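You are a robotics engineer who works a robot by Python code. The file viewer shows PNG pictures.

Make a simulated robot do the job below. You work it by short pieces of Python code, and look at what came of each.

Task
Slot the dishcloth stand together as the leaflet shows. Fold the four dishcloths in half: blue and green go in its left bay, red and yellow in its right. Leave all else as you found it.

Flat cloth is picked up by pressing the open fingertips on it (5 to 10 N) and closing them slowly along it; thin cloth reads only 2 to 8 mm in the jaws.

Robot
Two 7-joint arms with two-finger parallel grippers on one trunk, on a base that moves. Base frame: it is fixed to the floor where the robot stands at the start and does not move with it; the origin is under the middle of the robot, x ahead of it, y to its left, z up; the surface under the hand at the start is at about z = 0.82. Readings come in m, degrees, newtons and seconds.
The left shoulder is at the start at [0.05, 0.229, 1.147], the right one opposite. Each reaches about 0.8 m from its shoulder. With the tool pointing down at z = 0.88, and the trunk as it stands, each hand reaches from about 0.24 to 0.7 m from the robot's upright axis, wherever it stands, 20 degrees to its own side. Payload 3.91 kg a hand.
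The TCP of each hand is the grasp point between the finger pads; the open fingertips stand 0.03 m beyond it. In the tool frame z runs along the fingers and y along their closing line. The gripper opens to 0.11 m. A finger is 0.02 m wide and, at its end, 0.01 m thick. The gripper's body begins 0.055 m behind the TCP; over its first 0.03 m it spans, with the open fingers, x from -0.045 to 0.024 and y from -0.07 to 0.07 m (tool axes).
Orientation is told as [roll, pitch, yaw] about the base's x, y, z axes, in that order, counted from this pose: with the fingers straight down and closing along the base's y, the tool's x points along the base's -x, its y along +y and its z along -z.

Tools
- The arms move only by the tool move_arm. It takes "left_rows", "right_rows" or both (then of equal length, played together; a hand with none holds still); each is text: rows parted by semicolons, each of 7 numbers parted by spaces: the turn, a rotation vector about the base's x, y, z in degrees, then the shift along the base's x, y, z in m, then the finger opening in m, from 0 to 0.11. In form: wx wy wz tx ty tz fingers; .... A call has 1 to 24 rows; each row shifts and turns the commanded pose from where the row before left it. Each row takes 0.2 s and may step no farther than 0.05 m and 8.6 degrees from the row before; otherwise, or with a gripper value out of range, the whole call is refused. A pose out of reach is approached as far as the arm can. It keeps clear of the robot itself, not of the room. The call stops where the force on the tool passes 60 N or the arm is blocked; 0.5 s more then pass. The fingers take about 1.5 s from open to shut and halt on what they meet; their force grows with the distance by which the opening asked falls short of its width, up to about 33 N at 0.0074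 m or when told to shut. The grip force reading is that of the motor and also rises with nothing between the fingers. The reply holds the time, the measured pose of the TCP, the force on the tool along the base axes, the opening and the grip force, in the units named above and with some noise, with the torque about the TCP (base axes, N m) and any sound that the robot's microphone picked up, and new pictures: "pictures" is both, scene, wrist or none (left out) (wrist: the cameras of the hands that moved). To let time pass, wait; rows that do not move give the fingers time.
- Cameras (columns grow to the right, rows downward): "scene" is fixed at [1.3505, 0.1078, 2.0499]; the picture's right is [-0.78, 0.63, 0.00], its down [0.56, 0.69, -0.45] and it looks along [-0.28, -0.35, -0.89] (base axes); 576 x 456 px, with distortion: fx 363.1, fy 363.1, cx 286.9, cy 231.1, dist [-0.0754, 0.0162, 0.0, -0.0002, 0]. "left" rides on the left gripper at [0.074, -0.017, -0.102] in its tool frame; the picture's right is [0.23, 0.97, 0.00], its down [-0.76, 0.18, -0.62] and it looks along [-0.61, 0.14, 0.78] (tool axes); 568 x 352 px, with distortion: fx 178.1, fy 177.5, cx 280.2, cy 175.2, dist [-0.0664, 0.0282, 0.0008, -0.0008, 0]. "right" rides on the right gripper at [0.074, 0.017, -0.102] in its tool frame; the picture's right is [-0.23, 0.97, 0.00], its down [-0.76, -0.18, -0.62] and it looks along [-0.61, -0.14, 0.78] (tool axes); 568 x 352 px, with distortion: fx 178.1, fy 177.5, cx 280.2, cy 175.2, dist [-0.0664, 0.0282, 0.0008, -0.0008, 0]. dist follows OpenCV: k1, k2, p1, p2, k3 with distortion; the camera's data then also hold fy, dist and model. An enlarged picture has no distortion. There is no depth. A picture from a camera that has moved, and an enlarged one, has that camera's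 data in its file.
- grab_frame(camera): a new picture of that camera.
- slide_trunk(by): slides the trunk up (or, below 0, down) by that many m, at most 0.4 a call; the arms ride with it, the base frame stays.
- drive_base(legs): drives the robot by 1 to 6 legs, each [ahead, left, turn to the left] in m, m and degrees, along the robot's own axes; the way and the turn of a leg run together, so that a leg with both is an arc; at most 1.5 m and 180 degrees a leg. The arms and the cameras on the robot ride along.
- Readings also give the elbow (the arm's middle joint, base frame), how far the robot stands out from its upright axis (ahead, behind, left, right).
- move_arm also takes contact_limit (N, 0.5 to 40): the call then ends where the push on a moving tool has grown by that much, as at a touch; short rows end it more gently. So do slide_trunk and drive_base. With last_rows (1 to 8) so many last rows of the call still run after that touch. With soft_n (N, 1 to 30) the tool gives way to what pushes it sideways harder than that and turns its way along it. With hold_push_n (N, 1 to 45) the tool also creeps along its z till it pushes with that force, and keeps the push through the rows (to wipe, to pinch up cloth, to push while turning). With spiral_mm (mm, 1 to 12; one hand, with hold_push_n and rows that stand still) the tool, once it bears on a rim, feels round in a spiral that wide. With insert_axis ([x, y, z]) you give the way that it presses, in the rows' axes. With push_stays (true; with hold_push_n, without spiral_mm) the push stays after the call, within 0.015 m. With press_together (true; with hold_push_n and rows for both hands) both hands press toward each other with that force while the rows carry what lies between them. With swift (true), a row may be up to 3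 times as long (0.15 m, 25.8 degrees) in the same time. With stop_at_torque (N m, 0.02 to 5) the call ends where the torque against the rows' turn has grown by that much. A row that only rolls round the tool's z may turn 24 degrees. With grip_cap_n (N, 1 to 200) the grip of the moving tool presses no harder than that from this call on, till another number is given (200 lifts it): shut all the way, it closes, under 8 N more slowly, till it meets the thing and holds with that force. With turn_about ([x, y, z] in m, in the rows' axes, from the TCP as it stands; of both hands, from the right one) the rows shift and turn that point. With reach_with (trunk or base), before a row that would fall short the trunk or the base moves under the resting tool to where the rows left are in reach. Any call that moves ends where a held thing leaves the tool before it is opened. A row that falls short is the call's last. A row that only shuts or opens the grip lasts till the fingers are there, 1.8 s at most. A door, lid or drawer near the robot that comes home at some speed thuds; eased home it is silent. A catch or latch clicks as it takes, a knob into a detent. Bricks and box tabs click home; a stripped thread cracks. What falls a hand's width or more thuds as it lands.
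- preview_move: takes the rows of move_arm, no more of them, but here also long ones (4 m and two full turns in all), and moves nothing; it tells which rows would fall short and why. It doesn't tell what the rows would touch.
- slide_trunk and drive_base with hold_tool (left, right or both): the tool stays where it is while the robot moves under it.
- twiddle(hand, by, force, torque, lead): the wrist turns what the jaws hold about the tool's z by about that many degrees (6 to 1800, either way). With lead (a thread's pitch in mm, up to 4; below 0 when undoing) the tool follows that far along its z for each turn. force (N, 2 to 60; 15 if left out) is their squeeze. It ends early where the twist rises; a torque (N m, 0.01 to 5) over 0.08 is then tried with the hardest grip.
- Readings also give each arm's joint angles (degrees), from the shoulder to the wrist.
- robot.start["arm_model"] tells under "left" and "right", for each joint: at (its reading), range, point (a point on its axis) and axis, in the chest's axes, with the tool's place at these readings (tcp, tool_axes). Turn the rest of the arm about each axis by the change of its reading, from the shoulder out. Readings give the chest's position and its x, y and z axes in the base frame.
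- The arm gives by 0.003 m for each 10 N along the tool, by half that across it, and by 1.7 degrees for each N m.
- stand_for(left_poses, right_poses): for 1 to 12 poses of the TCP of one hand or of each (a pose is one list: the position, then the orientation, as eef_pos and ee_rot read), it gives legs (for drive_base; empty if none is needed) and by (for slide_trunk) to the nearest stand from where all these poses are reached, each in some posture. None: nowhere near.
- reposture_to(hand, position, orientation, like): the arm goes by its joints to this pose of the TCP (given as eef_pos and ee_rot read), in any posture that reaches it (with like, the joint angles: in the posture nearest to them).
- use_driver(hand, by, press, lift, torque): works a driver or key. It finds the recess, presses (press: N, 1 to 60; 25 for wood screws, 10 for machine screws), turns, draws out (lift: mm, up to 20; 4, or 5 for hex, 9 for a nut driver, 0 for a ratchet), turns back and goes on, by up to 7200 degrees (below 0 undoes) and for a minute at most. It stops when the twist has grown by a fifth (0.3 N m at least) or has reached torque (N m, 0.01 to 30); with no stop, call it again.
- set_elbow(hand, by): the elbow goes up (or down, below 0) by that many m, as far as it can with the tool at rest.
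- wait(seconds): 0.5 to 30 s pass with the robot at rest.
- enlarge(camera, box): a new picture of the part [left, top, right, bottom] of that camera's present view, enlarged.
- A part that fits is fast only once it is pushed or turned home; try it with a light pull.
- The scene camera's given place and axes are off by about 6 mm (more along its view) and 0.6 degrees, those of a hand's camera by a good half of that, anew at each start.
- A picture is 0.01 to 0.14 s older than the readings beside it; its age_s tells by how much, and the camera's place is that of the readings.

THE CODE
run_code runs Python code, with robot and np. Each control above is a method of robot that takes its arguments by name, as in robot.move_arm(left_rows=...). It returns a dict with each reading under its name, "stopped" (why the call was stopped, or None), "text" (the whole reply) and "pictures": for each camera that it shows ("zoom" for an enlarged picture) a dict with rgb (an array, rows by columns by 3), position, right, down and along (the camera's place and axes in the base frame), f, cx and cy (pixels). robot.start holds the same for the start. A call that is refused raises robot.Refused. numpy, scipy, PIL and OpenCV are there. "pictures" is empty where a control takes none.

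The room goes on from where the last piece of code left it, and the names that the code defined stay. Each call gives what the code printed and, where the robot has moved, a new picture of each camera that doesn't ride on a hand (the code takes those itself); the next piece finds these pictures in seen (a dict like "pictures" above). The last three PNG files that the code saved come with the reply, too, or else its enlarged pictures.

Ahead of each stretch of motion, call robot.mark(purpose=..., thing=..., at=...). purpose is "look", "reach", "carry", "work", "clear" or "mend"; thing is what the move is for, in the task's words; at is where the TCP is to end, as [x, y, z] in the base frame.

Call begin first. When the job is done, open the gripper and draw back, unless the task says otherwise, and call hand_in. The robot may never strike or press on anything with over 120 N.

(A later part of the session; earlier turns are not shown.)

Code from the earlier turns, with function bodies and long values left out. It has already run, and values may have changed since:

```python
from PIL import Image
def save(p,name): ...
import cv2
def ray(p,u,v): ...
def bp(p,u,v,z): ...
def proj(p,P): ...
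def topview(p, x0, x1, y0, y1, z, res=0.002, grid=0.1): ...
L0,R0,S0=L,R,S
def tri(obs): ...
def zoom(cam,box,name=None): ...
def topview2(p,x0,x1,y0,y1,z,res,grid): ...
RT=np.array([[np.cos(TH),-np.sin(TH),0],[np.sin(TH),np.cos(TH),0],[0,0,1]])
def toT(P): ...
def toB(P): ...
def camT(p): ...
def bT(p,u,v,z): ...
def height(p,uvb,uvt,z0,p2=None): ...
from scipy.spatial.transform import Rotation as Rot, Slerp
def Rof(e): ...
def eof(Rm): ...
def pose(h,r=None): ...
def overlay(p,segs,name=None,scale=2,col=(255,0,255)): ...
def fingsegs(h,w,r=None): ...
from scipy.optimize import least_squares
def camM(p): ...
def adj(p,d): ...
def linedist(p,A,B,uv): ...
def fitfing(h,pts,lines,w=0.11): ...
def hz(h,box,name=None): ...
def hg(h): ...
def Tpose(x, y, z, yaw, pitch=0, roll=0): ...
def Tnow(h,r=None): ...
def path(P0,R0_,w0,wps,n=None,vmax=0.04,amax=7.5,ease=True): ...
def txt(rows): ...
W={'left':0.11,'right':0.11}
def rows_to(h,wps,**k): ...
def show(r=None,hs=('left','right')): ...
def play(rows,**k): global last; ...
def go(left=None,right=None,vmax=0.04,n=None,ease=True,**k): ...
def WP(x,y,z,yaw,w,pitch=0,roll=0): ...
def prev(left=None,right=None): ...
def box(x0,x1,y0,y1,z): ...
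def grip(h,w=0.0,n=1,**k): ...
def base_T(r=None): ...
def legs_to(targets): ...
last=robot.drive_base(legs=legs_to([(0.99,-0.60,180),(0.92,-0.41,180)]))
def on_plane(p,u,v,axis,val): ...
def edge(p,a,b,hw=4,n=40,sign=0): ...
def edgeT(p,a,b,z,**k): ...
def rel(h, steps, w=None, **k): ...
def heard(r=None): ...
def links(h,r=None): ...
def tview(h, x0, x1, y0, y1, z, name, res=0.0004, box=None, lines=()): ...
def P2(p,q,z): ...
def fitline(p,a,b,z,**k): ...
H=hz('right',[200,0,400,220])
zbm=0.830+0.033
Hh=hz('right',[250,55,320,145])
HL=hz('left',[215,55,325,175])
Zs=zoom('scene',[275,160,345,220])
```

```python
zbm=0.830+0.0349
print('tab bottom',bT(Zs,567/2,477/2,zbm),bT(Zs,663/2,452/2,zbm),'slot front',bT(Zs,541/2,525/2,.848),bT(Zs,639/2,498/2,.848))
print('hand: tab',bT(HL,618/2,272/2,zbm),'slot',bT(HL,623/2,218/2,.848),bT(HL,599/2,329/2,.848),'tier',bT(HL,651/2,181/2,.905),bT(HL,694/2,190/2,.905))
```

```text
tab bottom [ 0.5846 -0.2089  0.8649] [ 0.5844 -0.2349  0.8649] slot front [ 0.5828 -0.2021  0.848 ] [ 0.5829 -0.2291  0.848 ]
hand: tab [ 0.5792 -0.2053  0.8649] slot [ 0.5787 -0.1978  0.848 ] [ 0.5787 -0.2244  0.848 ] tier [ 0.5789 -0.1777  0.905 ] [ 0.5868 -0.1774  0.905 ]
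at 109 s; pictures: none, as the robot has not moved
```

```python
robot.mark(purpose='work',thing='second tree of the dishcloth stand',at=list(toB([0.580,-0.2075,0.968])))
rel('left',[(-0.0002,0.004,-0.003),(-0.0002,0.0025,-0.004)]+[(0,0,-0.004)]*9,contact_limit=8);show(hs=['left']);heard()
Zs=zoom('scene',[275,160,345,220]);overlay(Zs,[],'b.png');
```

```text
STOPPED stopped in row 11 (left hand): the force on the tool changed by as much as was asked; the commanded pose now lies on the row's line, as far along as the tool got
left T [ 0.5807 -0.2078  0.9667] [  0.1   0.1 -90.1] F_T [ 0.  -0.1  1.5] M [-0.04  0.07  0.02] w 0.0072 g 33.4 q [97.2, -22.2, -95.7, 71.3, -80.8, 84.1, 2.3]
t 112.1 stopped stopped in row 11 (left hand): the force on the tool changed by as much as was asked; the commanded pose now lies on the row's line, as far along as the tool got
  > left joints allow a turn about the tool's z of: [170.0, -170.0]
  > stopped in row 11 (left hand): the force on the tool changed by as much as was asked; the commanded pose now lies on the row's line, as far along as the tool got
at 112 s; pictures: scene, b.png
```

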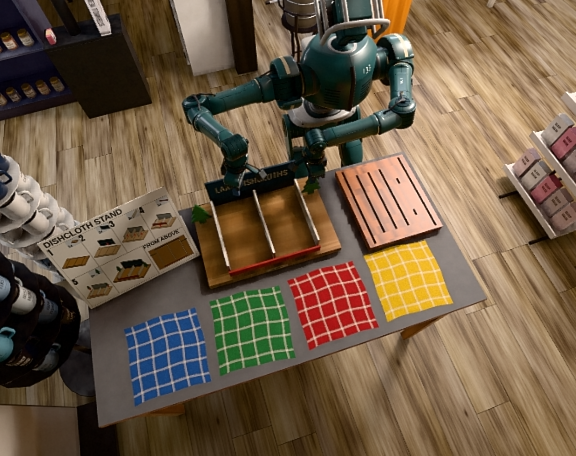

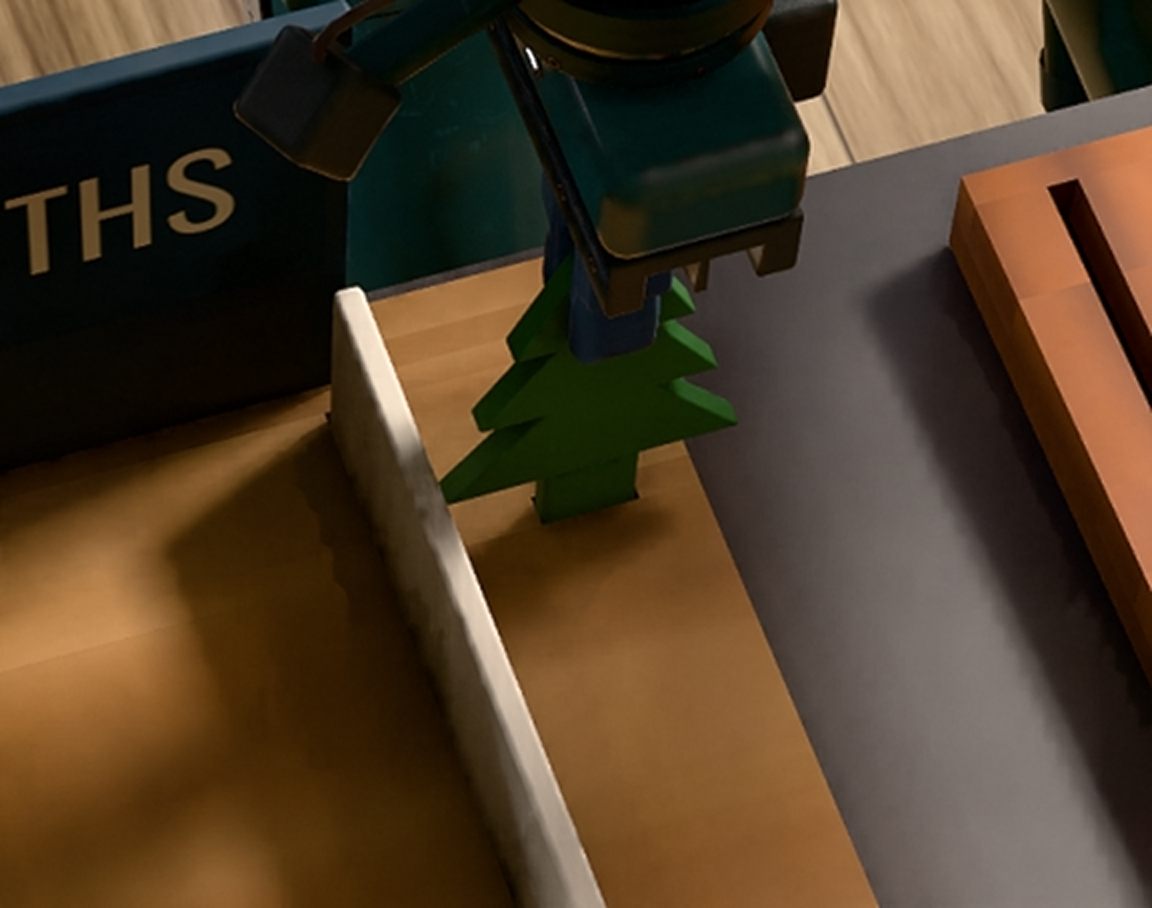

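```python
Zp=zoom('scene',[470,110,560,200])   # same intrinsics as the earlier hip zoom
for z in(0.85,0.88,0.91,0.94): print(z,bp(Zp,191,162,z),bp(Zp,430,333,z))
AM=robot.start['arm_model']
def fk(h,q):
    m=AM[h];Rm=np.eye(3);t=np.zeros(3);pts=[]
    for i in range(7):
        a=np.array(m['axis'][i]);a=a/np.linalg.norm(a);p=np.array(m['point'][i]);pts.append(Rm@p+t)
        Ri=Rot.from_rotvec(a*np.radians(q[i]-m['at'][i])).as_matrix();t=Rm@(p-Ri@p)+t;Rm=Rm@Ri
    return Rm@np.array(m['tcp'])+t,Rm@np.array(m['tool_axes']).T,np.array(pts)
def chestT(st):
    x,y,hd=st[:3];return np.array([x,y,st[3] if len(st)>3 else 1.148]),Rot.from_euler('z',hd,degrees=True).as_matrix()
st=base_T()
for h in('left','right'):
    P,Rm,pts=fk(h,last[h+'_joint angles']);c,Rc=chestT(st);print(c+Rc@P,eof(Rc@Rm),Tnow(h))
def ik(h,st,P,Rt,q0,elb=None):
    c,Rc=chestT(st);Pc=Rc.T@(np.array(P)-c);Rcc=Rc.T@Rt;rg=np.array(AM[h]['range'])
    def f(q):
        p,Rm,pts=fk(h,q);mid=(q-rg.mean(1))/(np.diff(rg)[:,0]/2)
        return np.r_[(p-Pc)*1000,np.degrees(Rot.from_matrix(Rm@Rcc.T).as_rotvec())*3,0.3*mid**4,(pts[3][2]-(0.02 if elb is None else elb))*3]
    s=least_squares(f,np.clip(q0,rg[:,0]+3,rg[:,1]-3),bounds=(rg[:,0]+2,rg[:,1]-2))
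    p,Rm,pts=fk(h,s.x);return s.x,np.linalg.norm(s.fun[:6]),c+pts@Rc.T
zoom('scene',[270,60,400,175],'a.png');
```

```text
0.85 [-0.025 -0.129  0.85 ] [-0.0262  0.111   0.85  ]
0.88 [ 0.0094 -0.1231  0.88  ] [0.0082 0.1109 0.88  ]
0.91 [ 0.0438 -0.1171  0.91  ] [0.0427 0.1109 0.91  ]
0.94 [ 0.0782 -0.1112  0.94  ] [0.0771 0.1108 0.94  ]
[ 0.5798 -0.2067  0.9639] [  0.1505   0.111  -90.2556] (array([ 0.5807, -0.2078,  0.9667]), array([  0.1 ,   0.1 , -90.06]))
[0.5502 0.0605 1.0727] [-0.0055 -4.2617 59.8057] (array([0.5501, 0.0593, 1.0757]), array([-0.  , -4.2 , 60.04]))
at 112 s; pictures: a.png
```

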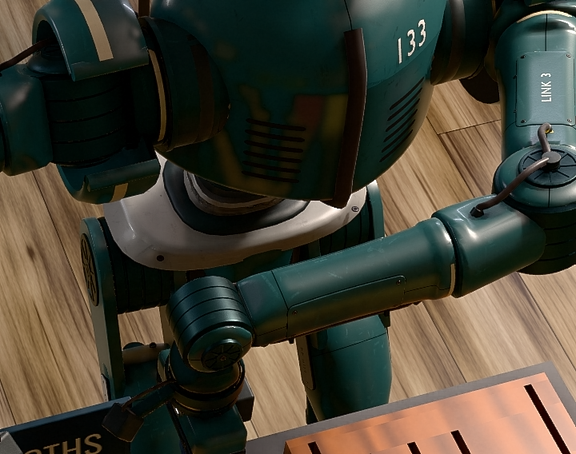

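```python
Zq=zoom('scene',[270,60,400,175])
def camRobot(p,r):
    x,y,hd=r['robot x, y, heading'];Rb=Rot.from_euler('z',hd,degrees=True).as_matrix();q=dict(p);q['position']=(p['position']-np.array([x,y,0]))@Rb
    for k in('right','down','along'): q[k]=p[k]@Rb
    return q
Cq=camRobot(Zq,last)
print(tri([(Zp,191,162),(Cq,161,258)]),tri([(Zp,430,333),(Cq,355,208)]))
print('hip hub',[bp(Cq,90,262,z) for z in(0.75,0.8,0.85)],'front block',[bp(Zp,255,345,z) for z in(0.75,0.8,0.85)])
def segd(a,b,c,d):
    t=np.linspace(0,1,15)[:,None];A=a+(b-a)*t;B=c+(d-c)*t;return np.linalg.norm(A[:,None]-B[None],axis=2).min()
def caps(P,Rt,pts):
    T=lambda v:np.array(P)+Rt@np.array(v)
    return [(pts[1],pts[3],0.06),(pts[3],pts[5],0.05),(pts[5],T([0,0,-0.1]),0.045),(T([0,-0.05,-0.08]),T([0,0.05,-0.08]),0.03),(T([-0.035,0,-0.08]),T([-0.035,0,-0.12]),0.025),(T([0.03,0,-0.13]),T([0.08,0,-0.11]),0.028)]
def evalpair(st,Pl,el,Pr,er,ql=(100,40,-100,100,-80,80,-120),qr=(100,40,-100,100,-80,80,30),elb=None):
    Rl,Rr=Rof(el),Rof(er);a=ik('left',st,Pl,Rl,ql,elb);b=ik('right',st,Pr,Rr,qr,elb)
    d=min(segd(x[0],x[1],y[0],y[1])-x[2]-y[2] for x in caps(Pl,Rl,a[2]) for y in caps(Pr,Rr,b[2]))
    c=chestT(st)[0]+np.array([0,0,-0.03]);dc=min(segd(x[0],x[1],c,c)-x[2]-0.17 for x in caps(Pl,Rl,a[2])[1:]+caps(Pr,Rr,b[2])[1:])
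    print('L',a[0].round(0),round(a[1],1),'elb',a[2][3].round(2),'| R',b[0].round(0),round(b[1],1),'elb',b[2][3].round(2),'| gap %.3f chest %.3f'%(d,dc))
for st in[(-0.15,0.08,0),(-0.17,0.08,20),(-0.19,0.05,20),(-0.2,0.05,30)]:
    print(st)
    evalpair(st,[0.065,0.145,0.853],[0,0,0],[0.25,0.145,0.853],[0,0,180])
    for tl,tr in[(10,30),(25,35),(35,40)]:
        evalpair(st,[0.395,0.08,0.89],[0,-tl,0],[0.58,0.08,0.89],[0,tr,180])
```

```text
(array([ 0.008 , -0.1227,  0.8806]), [0.0014, 0.0014]) (array([0.0033, 0.1116, 0.8785]), [0.0022, 0.0022])
hip hub [array([-0.1291, -0.1628,  0.75  ]), array([-0.0843, -0.1766,  0.8   ]), array([-0.0395, -0.1904,  0.85  ])] front block [array([-0.0051,  0.0186,  0.75  ]), array([0.047, 0.022, 0.8  ]), array([0.0992, 0.0254, 0.85  ])]
(-0.15, 0.08, 0)
L [  94.   18. -120.  138. -109.   68.  -57.] 0.0 elb [0.2  0.39 1.16] | R [  93.    0. -113.   87.  -86.   68.   86.] 0.0 elb [ 0.21 -0.13  1.16] | gap 0.065 chest 0.017
L [  93.    7. -109.   71.  -90.   69. -115.] 0.0 elb [0.21 0.33 1.16] | R [  79.  -17.  -71.    8. -129.   52.   30.] 18.0 elb [ 0.19 -0.04  1.1 ] | gap -0.052 chest 0.137
L [  94.   10. -111.   84. -110.   65.  -98.] 0.0 elb [0.21 0.34 1.16] | R [  78.  -18.  -68.    8. -135.   49.   33.] 9.6 elb [ 0.18 -0.04  1.09] | gap -0.040 chest 0.135
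L [  94.   10. -114.   90. -124.   64.  -86.] 0.0 elb [0.21 0.35 1.16] | R [  78.  -18.  -87.    8. -121.   45.   38.] 1.7 elb [ 0.18 -0.03  1.09] | gap -0.032 chest 0.132
(-0.17, 0.08, 20)
L [  94.    4. -114.  122. -100.   67.  -81.] 0.0 elb [0.09 0.42 1.16] | R [  94.   26. -114.  104.  -92.   68.   97.] 0.0 elb [ 0.27 -0.13  1.16] | gap 0.065 chest 0.031
L [  81.  -21.  -90.   41. -106.   73. -137.] 20.3 elb [0.1  0.29 1.1 ] | R [  90.   21. -115.   48.  -99.   53.   57.] 0.0 elb [ 0.27 -0.11  1.14] | gap -0.001 chest 0.123
L [  87.  -21. -107.   49. -103.   61. -123.] 0.0 elb [0.11 0.29 1.13] | R [  91.   23. -116.   54. -107.   50.   65.] 0.0 elb [ 0.27 -0.12  1.14] | gap 0.010 chest 0.127
L [  89.  -18. -112.   59. -114.   55. -108.] 0.0 elb [0.11 0.3  1.14] | R [  91.   24. -118.   58. -116.   48.   74.] 0.0 elb [ 0.27 -0.12  1.14] | gap 0.016 chest 0.139
(-0.19, 0.05, 20)
L [  94.   10. -115.  121.  -99.   67.  -88.] 0.0 elb [0.06 0.42 1.16] | R [  93.   21. -114.   95.  -88.   67.   93.] 0.0 elb [ 0.25 -0.13  1.16] | gap 0.065 chest 0.054
L [  81.  -21.  -90.   35. -104.   72. -143.] 19.6 elb [0.09 0.26 1.1 ] | R [  86.   10. -113.   27.  -92.   53.   45.] 0.0 elb [ 0.24 -0.08  1.12] | gap -0.009 chest 0.124
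L [  88.  -20. -109.   45.  -98.   59. -129.] 0.0 elb [0.09 0.27 1.13] | R [  88.   13. -116.   37.  -99.   49.   56.] 0.0 elb [ 0.24 -0.09  1.13] | gap -0.004 chest 0.132
L [  90.  -16. -112.   57. -112.   52. -113.] 0.0 elb [0.09 0.29 1.14] | R [  89.   15. -118.   44. -108.   46.   66.] 0.0 elb [ 0.24 -0.11  1.13] | gap 0.010 chest 0.147
(-0.2, 0.05, 30)
L [  94.    1. -113.  112.  -95.   67.  -98.] 0.0 elb [0.   0.42 1.16] | R [  94.   35. -114.  103.  -92.   68.   98.] 0.0 elb [ 0.27 -0.13  1.16] | gap 0.065 chest 0.061
L [  79.  -21.  -90.   46. -108.   63. -141.] 65.8 elb [0.03 0.3  1.09] | R [  90.   31. -114.   48.  -99.   53.   57.] 0.0 elb [ 0.27 -0.11  1.14] | gap -0.000 chest 0.123
L [  76.  -21.  -90.   49. -121.   58. -135.] 41.3 elb [0.03 0.3  1.08] | R [  91.   33. -116.   54. -108.   50.   66.] 0.0 elb [ 0.27 -0.12  1.14] | gap 0.010 chest 0.121
L [  74.  -21.  -90.   51. -132.   55. -129.] 27.0 elb [0.03 0.3  1.07] | R [  91.   34. -117.   59. -117.   49.   75.] 0.0 elb [ 0.27 -0.13  1.14] | gap 0.017 chest 0.120
at 112 s; pictures: 182_zoom.png
```

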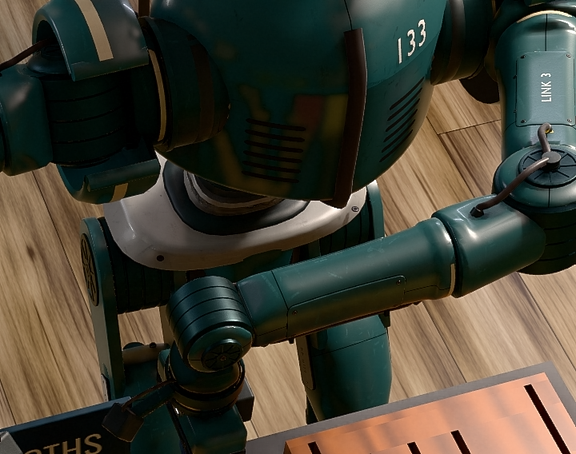

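```python
Sn=robot.grab_frame(camera='scene')['pictures']['scene']
print('rack feet',[bT(Sn,*uv,0.02) for uv in[(499,167),(528,243),(551,238)]])
for st in[(-0.13,0.03,20),(-0.13,0.0,25),(-0.14,0.03,28),(-0.15,-0.02,30)]:
    print(st)
    for tl,tr in[(15,20),(22,22),(28,25)]:
        evalpair(st,[0.395,0.14,1.0],[0,-tl,0],[0.58,0.14,1.0],[0,tr,180])
        evalpair(st,[0.395,0.04,0.89],[0,-tl,0],[0.58,0.04,0.89],[0,tr,180])
print('pick')
for st in[(-0.22,0.35,25),(-0.2,0.3,25)]:
    evalpair(st,[0.065,0.435,0.853],[0,0,0],[0.25,0.435,0.853],[0,0,180])
    evalpair(st,[0.065,0.435,1.05],[0,0,0],[0.25,0.435,1.05],[0,0,180])
def simdrive(legs):
    x,y,hd=base_T();out=[]
    for a,l,t in legs:
        for i in range(40):
            h=np.radians(hd+t/80);x+=(a*np.cos(h)-l*np.sin(h))/40;y+=(a*np.sin(h)+l*np.cos(h))/40;hd+=t/40;out.append((x,y,hd))
    return np.array(out)
route=[(1.02,-0.62,178),(0.62,-1.03,100),(0.03,-1.04,90),(-0.39,-0.60,25),(-0.22,0.35,25)]
lg=legs_to(route);print(np.round(lg,2));tr=simdrive(lg)
for f in[(0.64,-0.62),(0.03,-0.62),(0.03,0.62)]: print(f,np.linalg.norm(tr[:,:2]-f,axis=1).min())
print(tr[:,:2].min(0),tr[:,:2].max(0))
```

```text
rack feet [array([ 0.8857, -1.7891,  0.02  ]), array([ 0.3103, -1.6393,  0.02  ]), array([ 0.2929, -1.8106,  0.02  ])]
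(-0.13, 0.03, 20)
L [  95.    1.  -90.   70.  -97.   82. -130.] 0.0 elb [0.13 0.35 1.17] | R [ 94.   1. -94.  24. -99.  77.  44.] 0.0 elb [ 0.28 -0.05  1.17] | gap 0.007 chest 0.199
L [  90.  -17. -107.   55.  -93.   67. -124.] 0.0 elb [0.15 0.26 1.14] | R [  91.   22. -112.   52.  -92.   61.   54.] 0.0 elb [ 0.31 -0.16  1.15] | gap 0.021 chest 0.140
L [  95.    4.  -91.   77. -103.   77. -125.] 0.0 elb [0.13 0.37 1.17] | R [  94.    4.  -95.   30. -100.   76.   48.] 0.0 elb [ 0.29 -0.06  1.17] | gap 0.024 chest 0.201
L [  91.  -15. -108.   63. -101.   63. -115.] 0.0 elb [0.15 0.27 1.15] | R [  92.   23. -112.   55.  -95.   60.   57.] 0.0 elb [ 0.31 -0.17  1.15] | gap 0.037 chest 0.149
L [  95.    6.  -92.   83. -109.   74. -119.] 0.0 elb [0.13 0.38 1.17] | R [  94.    7.  -95.   37. -103.   75.   53.] 0.0 elb [ 0.29 -0.08  1.17] | gap 0.031 chest 0.198
L [  91.  -13. -110.   69. -109.   60. -108.] 0.0 elb [0.15 0.28 1.15] | R [  92.   24. -113.   58.  -99.   58.   61.] 0.0 elb [ 0.31 -0.17  1.15] | gap 0.046 chest 0.150
(-0.13, 0.0, 25)
L [  95.   -3.  -90.   65.  -96.   81. -137.] 0.0 elb [0.11 0.33 1.17] | R [  94.    6.  -94.   29. -100.   78.   49.] 0.0 elb [ 0.3  -0.07  1.17] | gap 0.018 chest 0.191
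L [  89.  -20. -106.   52.  -92.   67. -130.] 0.0 elb [0.13 0.24 1.14] | R [  92.   27. -112.   56.  -94.   62.   59.] 0.0 elb [ 0.32 -0.18  1.15] | gap 0.029 chest 0.132
L [  95.    1.  -91.   73. -102.   76. -131.] 0.0 elb [0.11 0.35 1.17] | R [  94.    8.  -95.   34. -101.   77.   52.] 0.0 elb [ 0.3  -0.08  1.17] | gap 0.030 chest 0.197
L [  90.  -17. -108.   61. -100.   62. -121.] 0.0 elb [0.13 0.25 1.14] | R [  92.   27. -112.   58.  -97.   61.   62.] 0.0 elb [ 0.32 -0.18  1.15] | gap 0.045 chest 0.143
L [  95.    4.  -92.   79. -108.   72. -126.] 0.0 elb [0.1  0.36 1.17] | R [  94.   11.  -96.   40. -104.   76.   56.] 0.0 elb [ 0.31 -0.09  1.17] | gap 0.036 chest 0.196
L [  91.  -15. -110.   67. -108.   58. -113.] 0.0 elb [0.13 0.26 1.15] | R [  92.   28. -113.   62. -102.   60.   66.] 0.0 elb [ 0.32 -0.19  1.15] | gap 0.050 chest 0.146
(-0.14, 0.03, 28)
L [  95.  -13.  -90.   54.  -95.   80. -140.] 0.0 elb [0.1  0.31 1.17] | R [  95.   20.  -94.   44. -101.   79.   53.] 0.0 elb [ 0.31 -0.08  1.17] | gap 0.026 chest 0.156
L [  78.  -21.  -90.   54. -113.   71. -131.] 24.7 elb [0.1  0.27 1.09] | R [  92.   36. -111.   62.  -96.   62.   59.] 0.0 elb [ 0.32 -0.17  1.15] | gap 0.039 chest 0.122
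L [  95.   -9.  -91.   63. -101.   75. -133.] 0.0 elb [0.1  0.34 1.17] | R [  95.   21.  -95.   47. -103.   78.   56.] 0.0 elb [ 0.32 -0.09  1.17] | gap 0.034 chest 0.169
L [  77.  -21.  -90.   56. -120.   70. -128.] 14.4 elb [0.1  0.27 1.08] | R [  92.   37. -111.   64.  -99.   61.   61.] 0.0 elb [ 0.32 -0.18  1.15] | gap 0.045 chest 0.121
L [  95.   -6.  -92.   70. -107.   71. -128.] 0.0 elb [0.09 0.35 1.17] | R [  95.   22.  -95.   51. -106.   77.   59.] 0.0 elb [ 0.32 -0.1   1.17] | gap 0.040 chest 0.175
L [  75.  -21.  -90.   58. -128.   69. -124.] 6.3 elb [0.1  0.27 1.08] | R [  92.   38. -112.   67. -104.   59.   65.] 0.0 elb [ 0.32 -0.18  1.15] | gap 0.049 chest 0.120
(-0.15, -0.02, 30)
L [  95.  -12.  -91.   49.  -93.   79. -148.] 0.0 elb [0.08 0.28 1.17] | R [ 94.   6. -94.  20. -99.  78.  45.] 0.0 elb [ 0.28 -0.05  1.17] | gap 0.008 chest 0.160
L [  79.  -21.  -90.   48. -110.   71. -139.] 16.2 elb [0.08 0.23 1.09] | R [  91.   30. -112.   53.  -93.   62.   58.] 0.0 elb [ 0.32 -0.17  1.15] | gap 0.038 chest 0.123
L [  95.   -7.  -91.   59.  -99.   73. -141.] 0.0 elb [0.07 0.3  1.17] | R [  94.   10.  -95.   27. -101.   77.   49.] 0.0 elb [ 0.29 -0.07  1.17] | gap 0.025 chest 0.176
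L [  78.  -21.  -90.   50. -117.   69. -135.] 4.6 elb [0.08 0.23 1.09] | R [  92.   30. -112.   55.  -96.   61.   60.] 0.0 elb [ 0.32 -0.18  1.15] | gap 0.045 chest 0.122
L [  94.   -4.  -93.   67. -104.   68. -135.] 0.0 elb [0.07 0.32 1.17] | R [  94.   13.  -96.   34. -104.   75.   54.] 0.0 elb [ 0.3  -0.08  1.17] | gap 0.033 chest 0.185
L [  88.  -21. -108.   55. -105.   57. -125.] 0.0 elb [0.09 0.23 1.13] | R [  92.   32. -113.   59. -101.   60.   65.] 0.0 elb [ 0.32 -0.18  1.15] | gap 0.049 chest 0.127
pick
L [  94.    3. -113.  110.  -95.   67.  -97.] 0.0 elb [0.01 0.71 1.16] | R [  93.   30. -114.   96.  -89.   68.   91.] 0.0 elb [0.23 0.16 1.16] | gap 0.065 chest 0.073
L [ 97.   7. -79. 111. -79.  98. -99.] 0.0 elb [-0.    0.72  1.19] | R [ 99.  33. -85.  97. -81.  99.  90.] 0.0 elb [0.23 0.14 1.19] | gap 0.065 chest 0.028
L [  94.   13. -115.  118.  -98.   67.  -99.] 0.0 elb [0.   0.7  1.16] | R [  93.   20. -114.   91.  -87.   67.   94.] 0.0 elb [0.25 0.16 1.16] | gap 0.065 chest 0.079
L [  97.   17.  -78.  119.  -77.   99. -101.] 0.0 elb [-0.01  0.72  1.19] | R [ 98.  24. -84.  91. -82.  99.  94.] 0.0 elb [0.25 0.14 1.19] | gap 0.065 chest 0.035
[[ -0.11   0.21  -2.14]
 [  0.04   0.62 -78.  ]
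 [  0.04   0.59 -10.  ]
 [  0.15   0.62 -65.  ]
 [  0.56   0.79   0.  ]]
(0.64, -0.62) 0.338625589034322
(0.03, -0.62) 0.3786790904876949
(0.03, 0.62) 0.36799409667016914
[-0.39   -1.0484] [1.02 0.35]
at 112 s; pictures: none, as the robot has not moved
```

```python
rel('left',[(0,0,-0.003)]*2+[(0,0,0)]*1);show(hs=['left']);heard()
robot.mark(purpose='clear',thing='second tree of the dishcloth stand',at=list(toB([0.61,-0.38,1.055])))
rel('left',[(0,0,0.006)],w=0.028)
def RW(x,y,z,yaw,w,pitch=0):
    bx,by,hd=base_T();c,s=np.cos(np.radians(hd)),np.sin(np.radians(hd))
    return WP(bx+c*x-s*y,by+s*x+c*y,z,hd+yaw,w,pitch)
wl=[WP(0.5807,-0.208,1.03,270,0.028),WP(0.585,-0.26,1.06,250,0.035),WP(0.60,-0.36,1.06,200,0.045),RW(0.30,-0.02,1.055,-23,0.045)]
wr=[WP(0.50,-0.03,1.07,35,0.04),WP(0.46,-0.17,1.06,0,0.045),RW(0.47,-0.13,1.055,-203,0.045)]
prev(left=wl,right=wr)
go(left=wl,right=wr);show();heard()
zoom('scene',[180,130,360,300],'a.png');
```

```text
left T [ 0.5806 -0.2079  0.9665] [  0.2   0.2 -90.1] F_T [ 0.3 -1.3 14.1] M [-0.07 -0.02  0.01] w 0.0072 g 33.4 q [97.0, -22.2, -95.8, 71.1, -80.8, 84.0, 2.1]
t 112.8 stopped None
  > left joints allow a turn about the tool's z of: [170.0, -170.0]
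every row is in reach
left T [ 0.6137 -0.3931  1.0546] [ -0.3  -0.2 156.9] F_T [-0.1 -0.   0.1] M [ 0.01 -0.01  0.01] w 0.0453 g 0.0 q [96.7, 11.4, -77.7, 114.2, -78.5, 99.3, -99.0]
right T [ 0.443  -0.2841  1.055 ] [  0.2  -0.3 -22.8] F_T [-0.2  0.1 -0.2] M [-0.03 -0.02  0.  ] w 0.0432 g 0.0 q [108.1, 33.2, -97.4, 94.6, -74.5, 91.6, 83.7]
t 117.6 stopped None
  > left joints allow a turn about the tool's z of: [70.0, -320.0]
  > right joints allow a turn about the tool's z of: [90.0, -250.0]
at 118 s; pictures: scene, a.png
```

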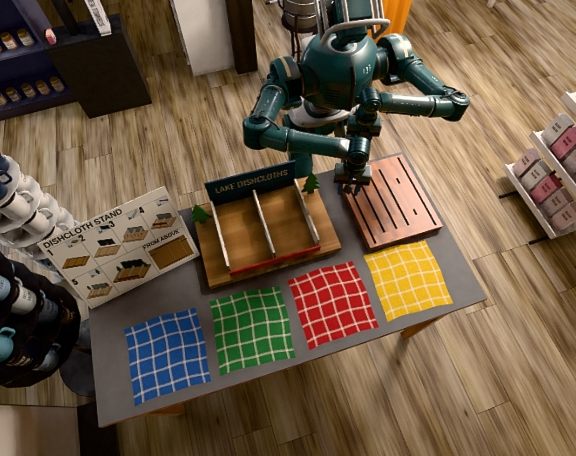

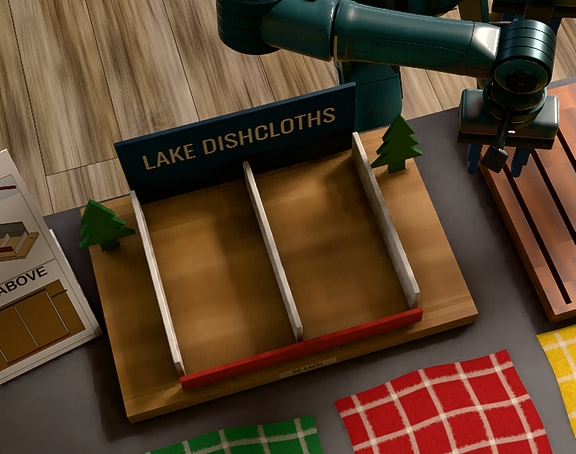

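```python
def stop(box,x0,x1,y0,y1,z,name=None,res=0.0005,grid=0.05):
    p=zoom('scene',box);im=topview(camT(p),x0,x1,y0,y1,z,res,grid)
    if name: Image.fromarray(im).save(name)
    return im
def sbox(x0,x1,y0,y1,z):
    uv=proj(S0,[toB(q) for q in[(x0,y0,z),(x0,y1,z),(x1,y0,z),(x1,y1,z)]]);a=np.maximum(uv.min(0)-3,0);b=np.minimum(uv.max(0)+3,[576,456]);return [int(a[0]),int(a[1]),int(b[0]),int(b[1])]
def sview(x0,x1,y0,y1,z,name=None,res=0.0005,grid=0.05): return stop(sbox(x0,x1,y0,y1,z),x0,x1,y0,y1,z,name,res,grid)
CL={}
ims=[]
for nm,yc in[('blue',0.435),('green',0.145),('red',-0.145),('yellow',-0.435)]:
    x0,x1,y0,y1=0.0,0.30,yc-0.145,yc+0.145
    im=sview(x0,x1,y0,y1,0.825,grid=0);hsv=cv2.cvtColor(im,cv2.COLOR_RGB2HSV)
    m=((hsv[...,1]>90)&(hsv[...,2]>60)).astype(np.uint8);m=cv2.morphologyEx(m,cv2.MORPH_OPEN,np.ones((5,5)));m=cv2.morphologyEx(m,cv2.MORPH_CLOSE,np.ones((25,25)))
    n,lab=cv2.connectedComponents(m);m=lab==lab[m.shape[0]//2,m.shape[1]//2]
    out=[]
    for x in(0.06,0.10,0.16,0.21,0.25):
        c=np.where(m[int((x1-x)/0.0005)])[0];out.append((x,round(y1-c.min()*0.0005,3),round(y1-c.max()*0.0005,3),round(y1-(c.min()+c.max())*0.00025,4)))
    r=np.where(m[:,m.shape[1]//2])[0];print(nm,out,'x',round(x1-r.max()*0.0005,3),round(x1-r.min()*0.0005,3));CL[nm]=out;ims.append(im)
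Image.fromarray(np.hstack(ims[:2])).save('a.png');Image.fromarray(np.hstack(ims[2:])).save('b.png')
```

```text
blue [(0.06, np.float64(0.554), np.float64(0.31), np.float64(0.4322)), (0.1, np.float64(0.556), np.float64(0.308), np.float64(0.432)), (0.16, np.float64(0.554), np.float64(0.303), np.float64(0.429)), (0.21, np.float64(0.552), np.float64(0.306), np.float64(0.4295)), (0.25, np.float64(0.555), np.float64(0.31), np.float64(0.4325))] x 0.034 0.286
green [(0.06, np.float64(0.276), np.float64(0.03), np.float64(0.153)), (0.1, np.float64(0.272), np.float64(0.025), np.float64(0.149)), (0.16, np.float64(0.266), np.float64(0.014), np.float64(0.1405)), (0.21, np.float64(0.246), np.float64(0.013), np.float64(0.13)), (0.25, np.float64(0.257), np.float64(0.013), np.float64(0.1355))] x 0.034 0.254
red [(0.06, np.float64(-0.02), np.float64(-0.266), np.float64(-0.1428)), (0.1, np.float64(-0.02), np.float64(-0.268), np.float64(-0.144)), (0.16, np.float64(-0.022), np.float64(-0.274), np.float64(-0.148)), (0.21, np.float64(-0.024), np.float64(-0.272), np.float64(-0.1485)), (0.25, np.float64(-0.022), np.float64(-0.27), np.float64(-0.146))] x 0.033 0.288
yellow [(0.06, np.float64(-0.303), np.float64(-0.552), np.float64(-0.4272)), (0.1, np.float64(-0.306), np.float64(-0.556), np.float64(-0.4305)), (0.16, np.float64(-0.31), np.float64(-0.566), np.float64(-0.4375)), (0.21, np.float64(-0.316), np.float64(-0.566), np.float64(-0.4405)), (0.25, np.float64(-0.317), np.float64(-0.564), np.float64(-0.4408))] x 0.033 0.287
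at 118 s; pictures: a.png, b.png
```

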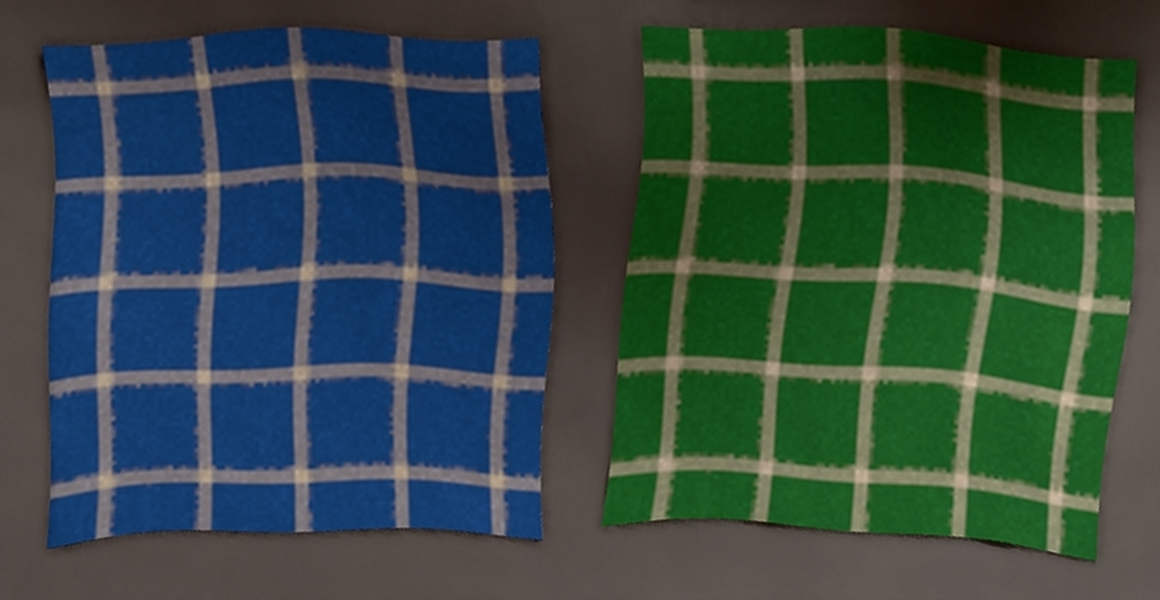

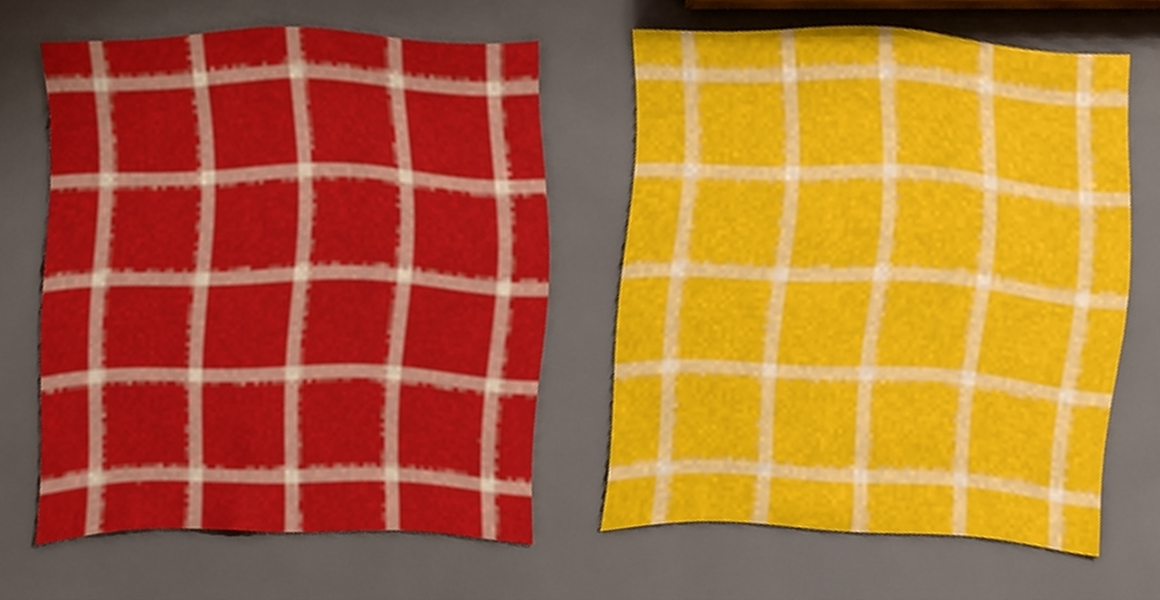

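```python
robot.mark(purpose='reach',thing='blue dishcloth',at=list(toB([0.066,0.431,0.853])))
route=[(1.02,-0.57,178),(0.62,-1.03,100),(0.03,-1.04,90),(-0.39,-0.60,23),(-0.30,0.0,23)]
lg=legs_to(route);tr=simdrive(lg);print([np.linalg.norm(tr[:,:2]-f,axis=1).min() for f in[(0.64,-0.62),(0.03,-0.62)]])
last=robot.drive_base(legs=lg);print(base_T());show();heard()
L1=hg('left');R9=hg('right')
Image.fromarray(np.vstack([L1['rgb'],R9['rgb']])).resize((852,1056),Image.LANCZOS).save('a.png')
```

```text
[np.float64(0.3427836238894506), np.float64(0.3815680485455005)]
(np.float64(-0.3110871575398555), np.float64(-0.0006560592756157301), np.float64(21.64))
left T [-0.0206  0.0952  1.0548] [-0.3 -0.2 -1.4] F_T [-0.   0.1 -0.1] M [-0.01 -0.    0.01] w 0.0453 g 0.1 q [96.7, 11.4, -77.7, 114.1, -78.5, 99.3, -98.9]
right T [0.178  0.0565 1.055 ] [  0.2  -0.3 178.9] F_T [ 0.  -0.1  0.2] M [ 0.01  0.   -0.01] w 0.0432 g 0.0 q [108.1, 33.2, -97.4, 94.6, -74.6, 91.6, 83.5]
t 141.3 stopped None
  > cut short: leg 2, 4
at 141 s; pictures: scene, a.png
```

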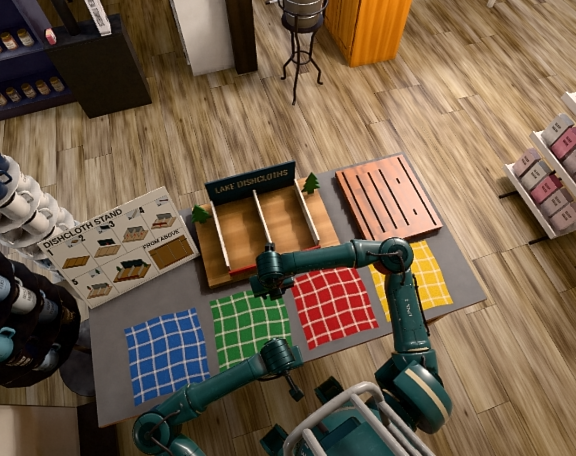

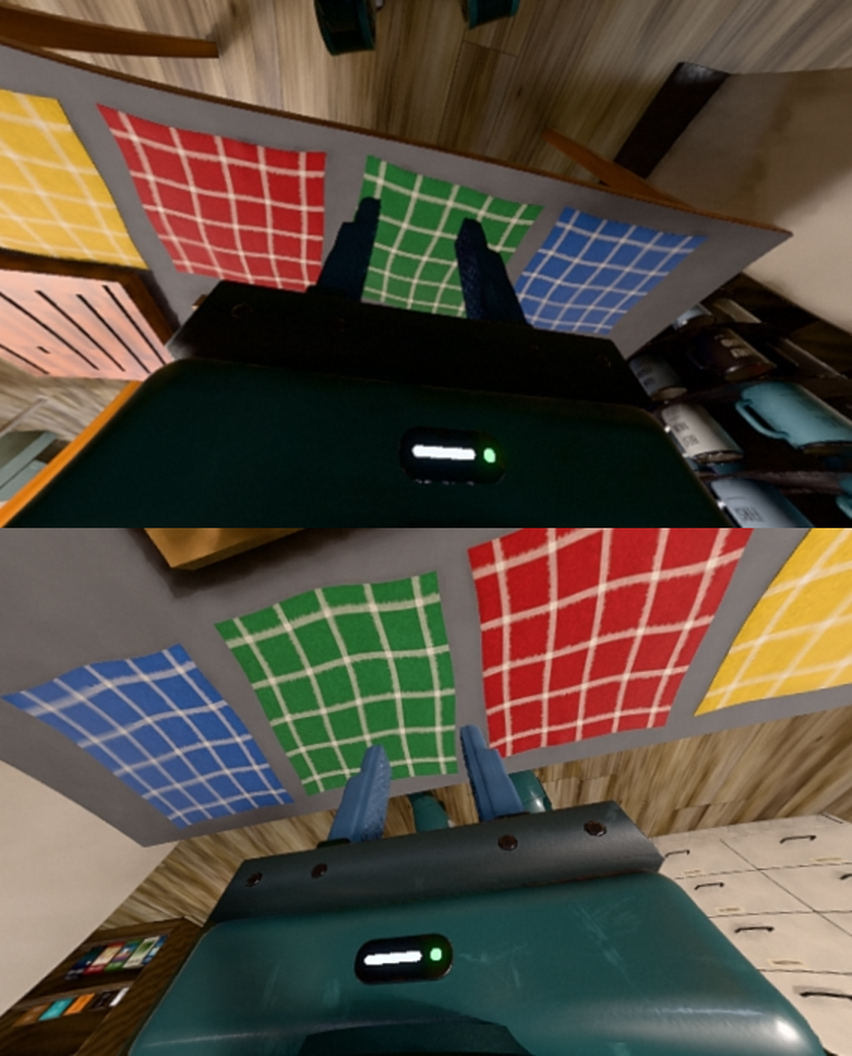

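```python
wall=[bT(L1,680/1.5,62/1.5,0),bT(L1,617/1.5,160/1.5,0)];print(wall)
if min(w[1] for w in wall)>0.9:
    last=robot.drive_base(legs=legs_to([(-0.225,0.325,23)]));print(base_T());show();links('left');heard()
    L1=hg('left');R9=hg('right')
    def cross(x,y,z=0.825,s=0.012): return [[toB([x-s,y,z]),toB([x+s,y,z])],[toB([x,y-s,z]),toB([x,y+s,z])]]
    sg=cross(0.0615,0.430)+cross(0.264,0.431)
    Image.fromarray(np.vstack([overlay(L1,sg),overlay(R9,sg)])).save('a.png')
```

```text
[array([-0.2608,  0.9774,  0.    ]), array([0.0819, 0.9884, 0.    ])]
(np.float64(-0.22304413535043655), np.float64(0.32366903417808773), np.float64(22.64))
left T [0.0621 0.4231 1.055 ] [-0.3 -0.2 -0.7] F_T [ 0.1 -0.2 -0.1] M [0.03 0.01 0.01] w 0.0453 g 0.0 q [96.7, 11.4, -77.7, 114.1, -78.5, 99.3, -98.9]
right T [0.2618 0.387  1.0551] [  0.2  -0.2 179.6] F_T [ 0.1 -0.2 -0.1] M [ 0.02  0.02 -0.01] w 0.0432 g 0.0 q [108.1, 33.2, -97.4, 94.5, -74.6, 91.6, 83.5]
t 144.4 stopped None
left shoulder [-0.265  0.557  1.151] elbow [0.001 0.714 1.191] wrist [0.061 0.424 1.245]
at 144 s; pictures: scene, a.png
```

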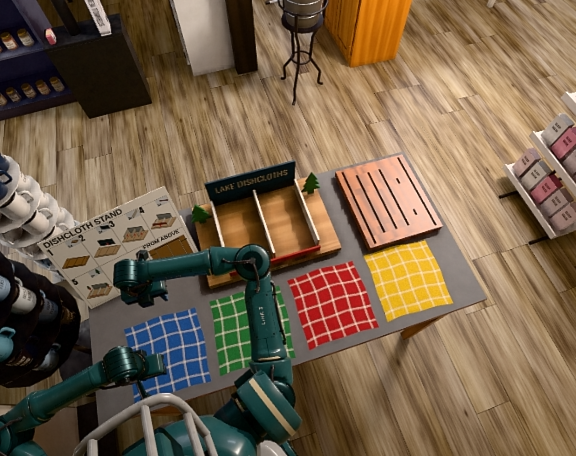

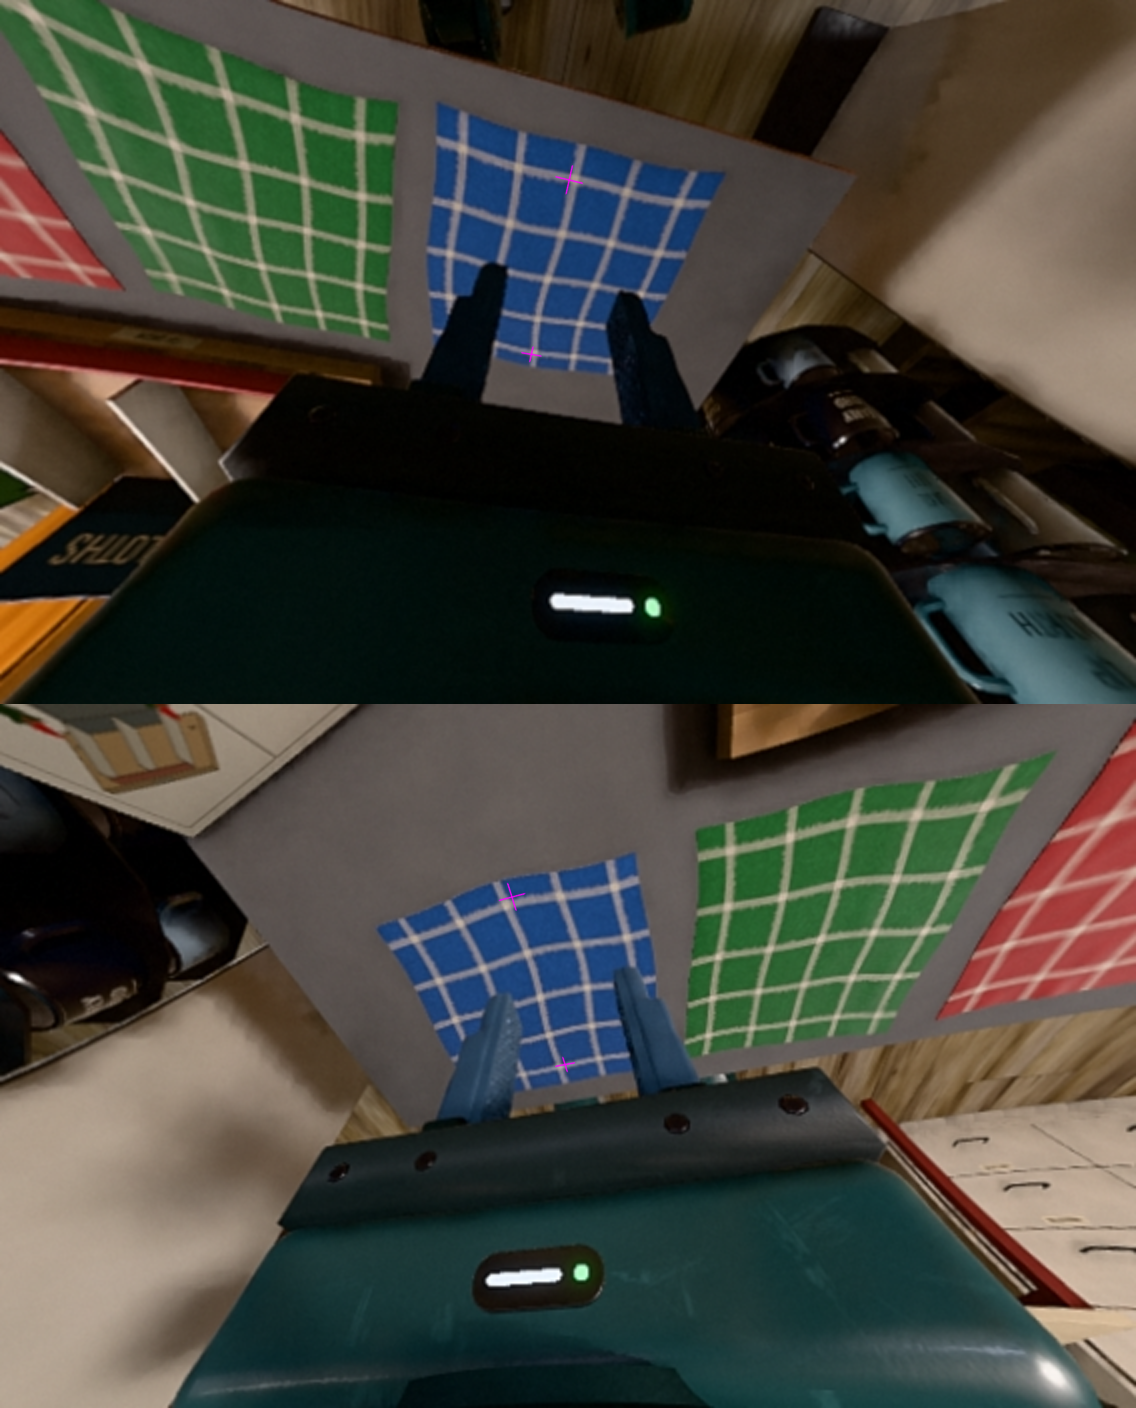

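```python
robot.mark(purpose='reach',thing='blue dishcloth',at=list(toB([0.066,0.432,0.853])))
go(left=[WP(0.066,0.432,0.90,0,0.045),WP(0.066,0.432,0.864,0,0.045)],right=[WP(0.257,0.431,0.90,180,0.045),WP(0.256,0.4335,0.864,180,0.045)])
def rel2(steps_l,steps_r=None,ws=None,**k):
    steps_r=steps_r or steps_l;d={}
    for h,st in(('left',steps_l),('right',steps_r)):
        rows=[]
        for i,s in enumerate(st):
            s=list(s)+[0]*(6-len(s));rows.append(list(RT@np.array(s[3:6],float))+list(RT@np.array(s[:3],float))+[W[h] if ws is None else ws[i]])
        d[h]=np.array(rows)
    return play(d,**k)
show()
rel2([(0,0,-0.003)]*6,contact_limit=4);show();heard()
def both(name='a.png',sc=1.5):
    a,b=hg('left'),hg('right');Image.fromarray(np.vstack([a['rgb'],b['rgb']])).resize((int(568*sc),int(704*sc)),Image.LANCZOS).save(name);return a,b
L1,R9=both()
```

```text
left T [0.066  0.4328 0.8638] [ 0.1 -0.1 -0.3] F_T [-0.1 -0.3  0.2] M [ 0.04 -0.02  0.03] w 0.0453 g 0.1 q [78.6, 13.4, -98.4, 113.8, -104.8, 84.6, -101.0]
right T [0.2558 0.434  0.8635] [  -0.1    0.1 -180. ] F_T [0.1 0.  0. ] M [-0.01  0.02  0.  ] w 0.0432 g 0.1 q [88.8, 23.8, -106.0, 88.1, -90.7, 73.3, 87.2]
t 146.0 stopped None
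STOPPED stopped in row 6 (right hand): the force on the tool changed by as much as was asked; the commanded pose now lies on the row's line, as far along as the tool got
left T [0.0663 0.4329 0.8527] [ 0.  -0.2 -0.3] F_T [0.1 0.  1.1] M [0.03 0.01 0.01] w 0.0453 g 0.2 q [77.1, 13.3, -100.1, 112.7, -106.9, 83.1, -101.4]
right T [0.2563 0.4341 0.8538] [ -0.1   0.1 179.9] F_T [-0.  -0.2  1.3] M [-0.01  0.04  0.  ] w 0.0432 g 0.1 q [87.4, 23.3, -106.9, 87.0, -91.7, 71.8, 87.0]
t 147.7 stopped stopped in row 6 (right hand): the force on the tool changed by as much as was asked; the commanded pose now lies on the row's line, as far along as the tool got
  > left joints allow a turn about the tool's z of: [70.0, -290.0]
  > right joints allow a turn about the tool's z of: [80.0, -250.0]
  > stopped in row 6 (right hand): the force on the tool changed by as much as was asked; the commanded pose now lies on the row's line, as far along as the tool got
at 148 s; pictures: scene, a.png
```

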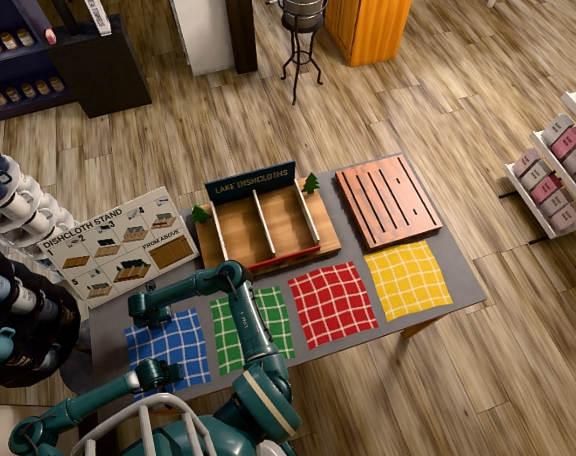

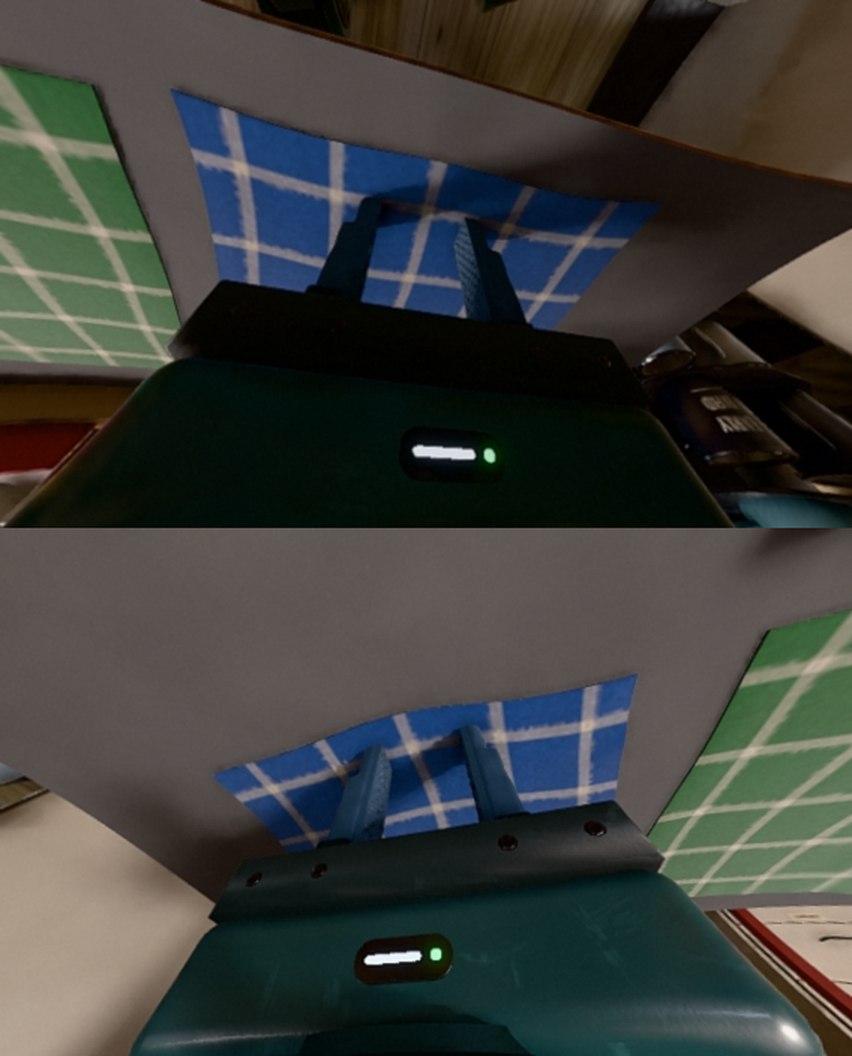

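```python
robot.mark(purpose='work',thing='blue dishcloth',at=list(toB([0.066,0.432,0.853])))
ws=[0.045,0.045,0.04,0.035,0.03,0.025,0.02,0.015,0.01,0.005,0.0,0.0]
rel2([(0,0,0)]*len(ws),ws=ws,hold_push_n=7);show();heard()
L1,R9=both()
sview(0,0.32,0.27,0.6,0.825,'b.png');
```

```text
left T [0.0666 0.4315 0.8523] [-0.3  0.   0.1] F_T [ 0.8 -1.2  6. ] M [-0.07 -0.05 -0.01] w 0.0087 g 32.0 q [76.9, 13.3, -99.9, 112.4, -106.8, 82.8, -101.3]
right T [0.2559 0.4345 0.8536] [ -0.1   0.2 179.9] F_T [-0.   0.3  6.6] M [ 0.05 -0.   -0.01] w 0.0024 g 33.1 q [87.2, 23.2, -106.8, 86.9, -91.8, 71.9, 87.0]
t 151.5 stopped None
  > left joints allow a turn about the tool's z of: [70.0, -290.0]
  > right joints allow a turn about the tool's z of: [80.0, -250.0]
at 152 s; pictures: scene, a.png, b.png
```

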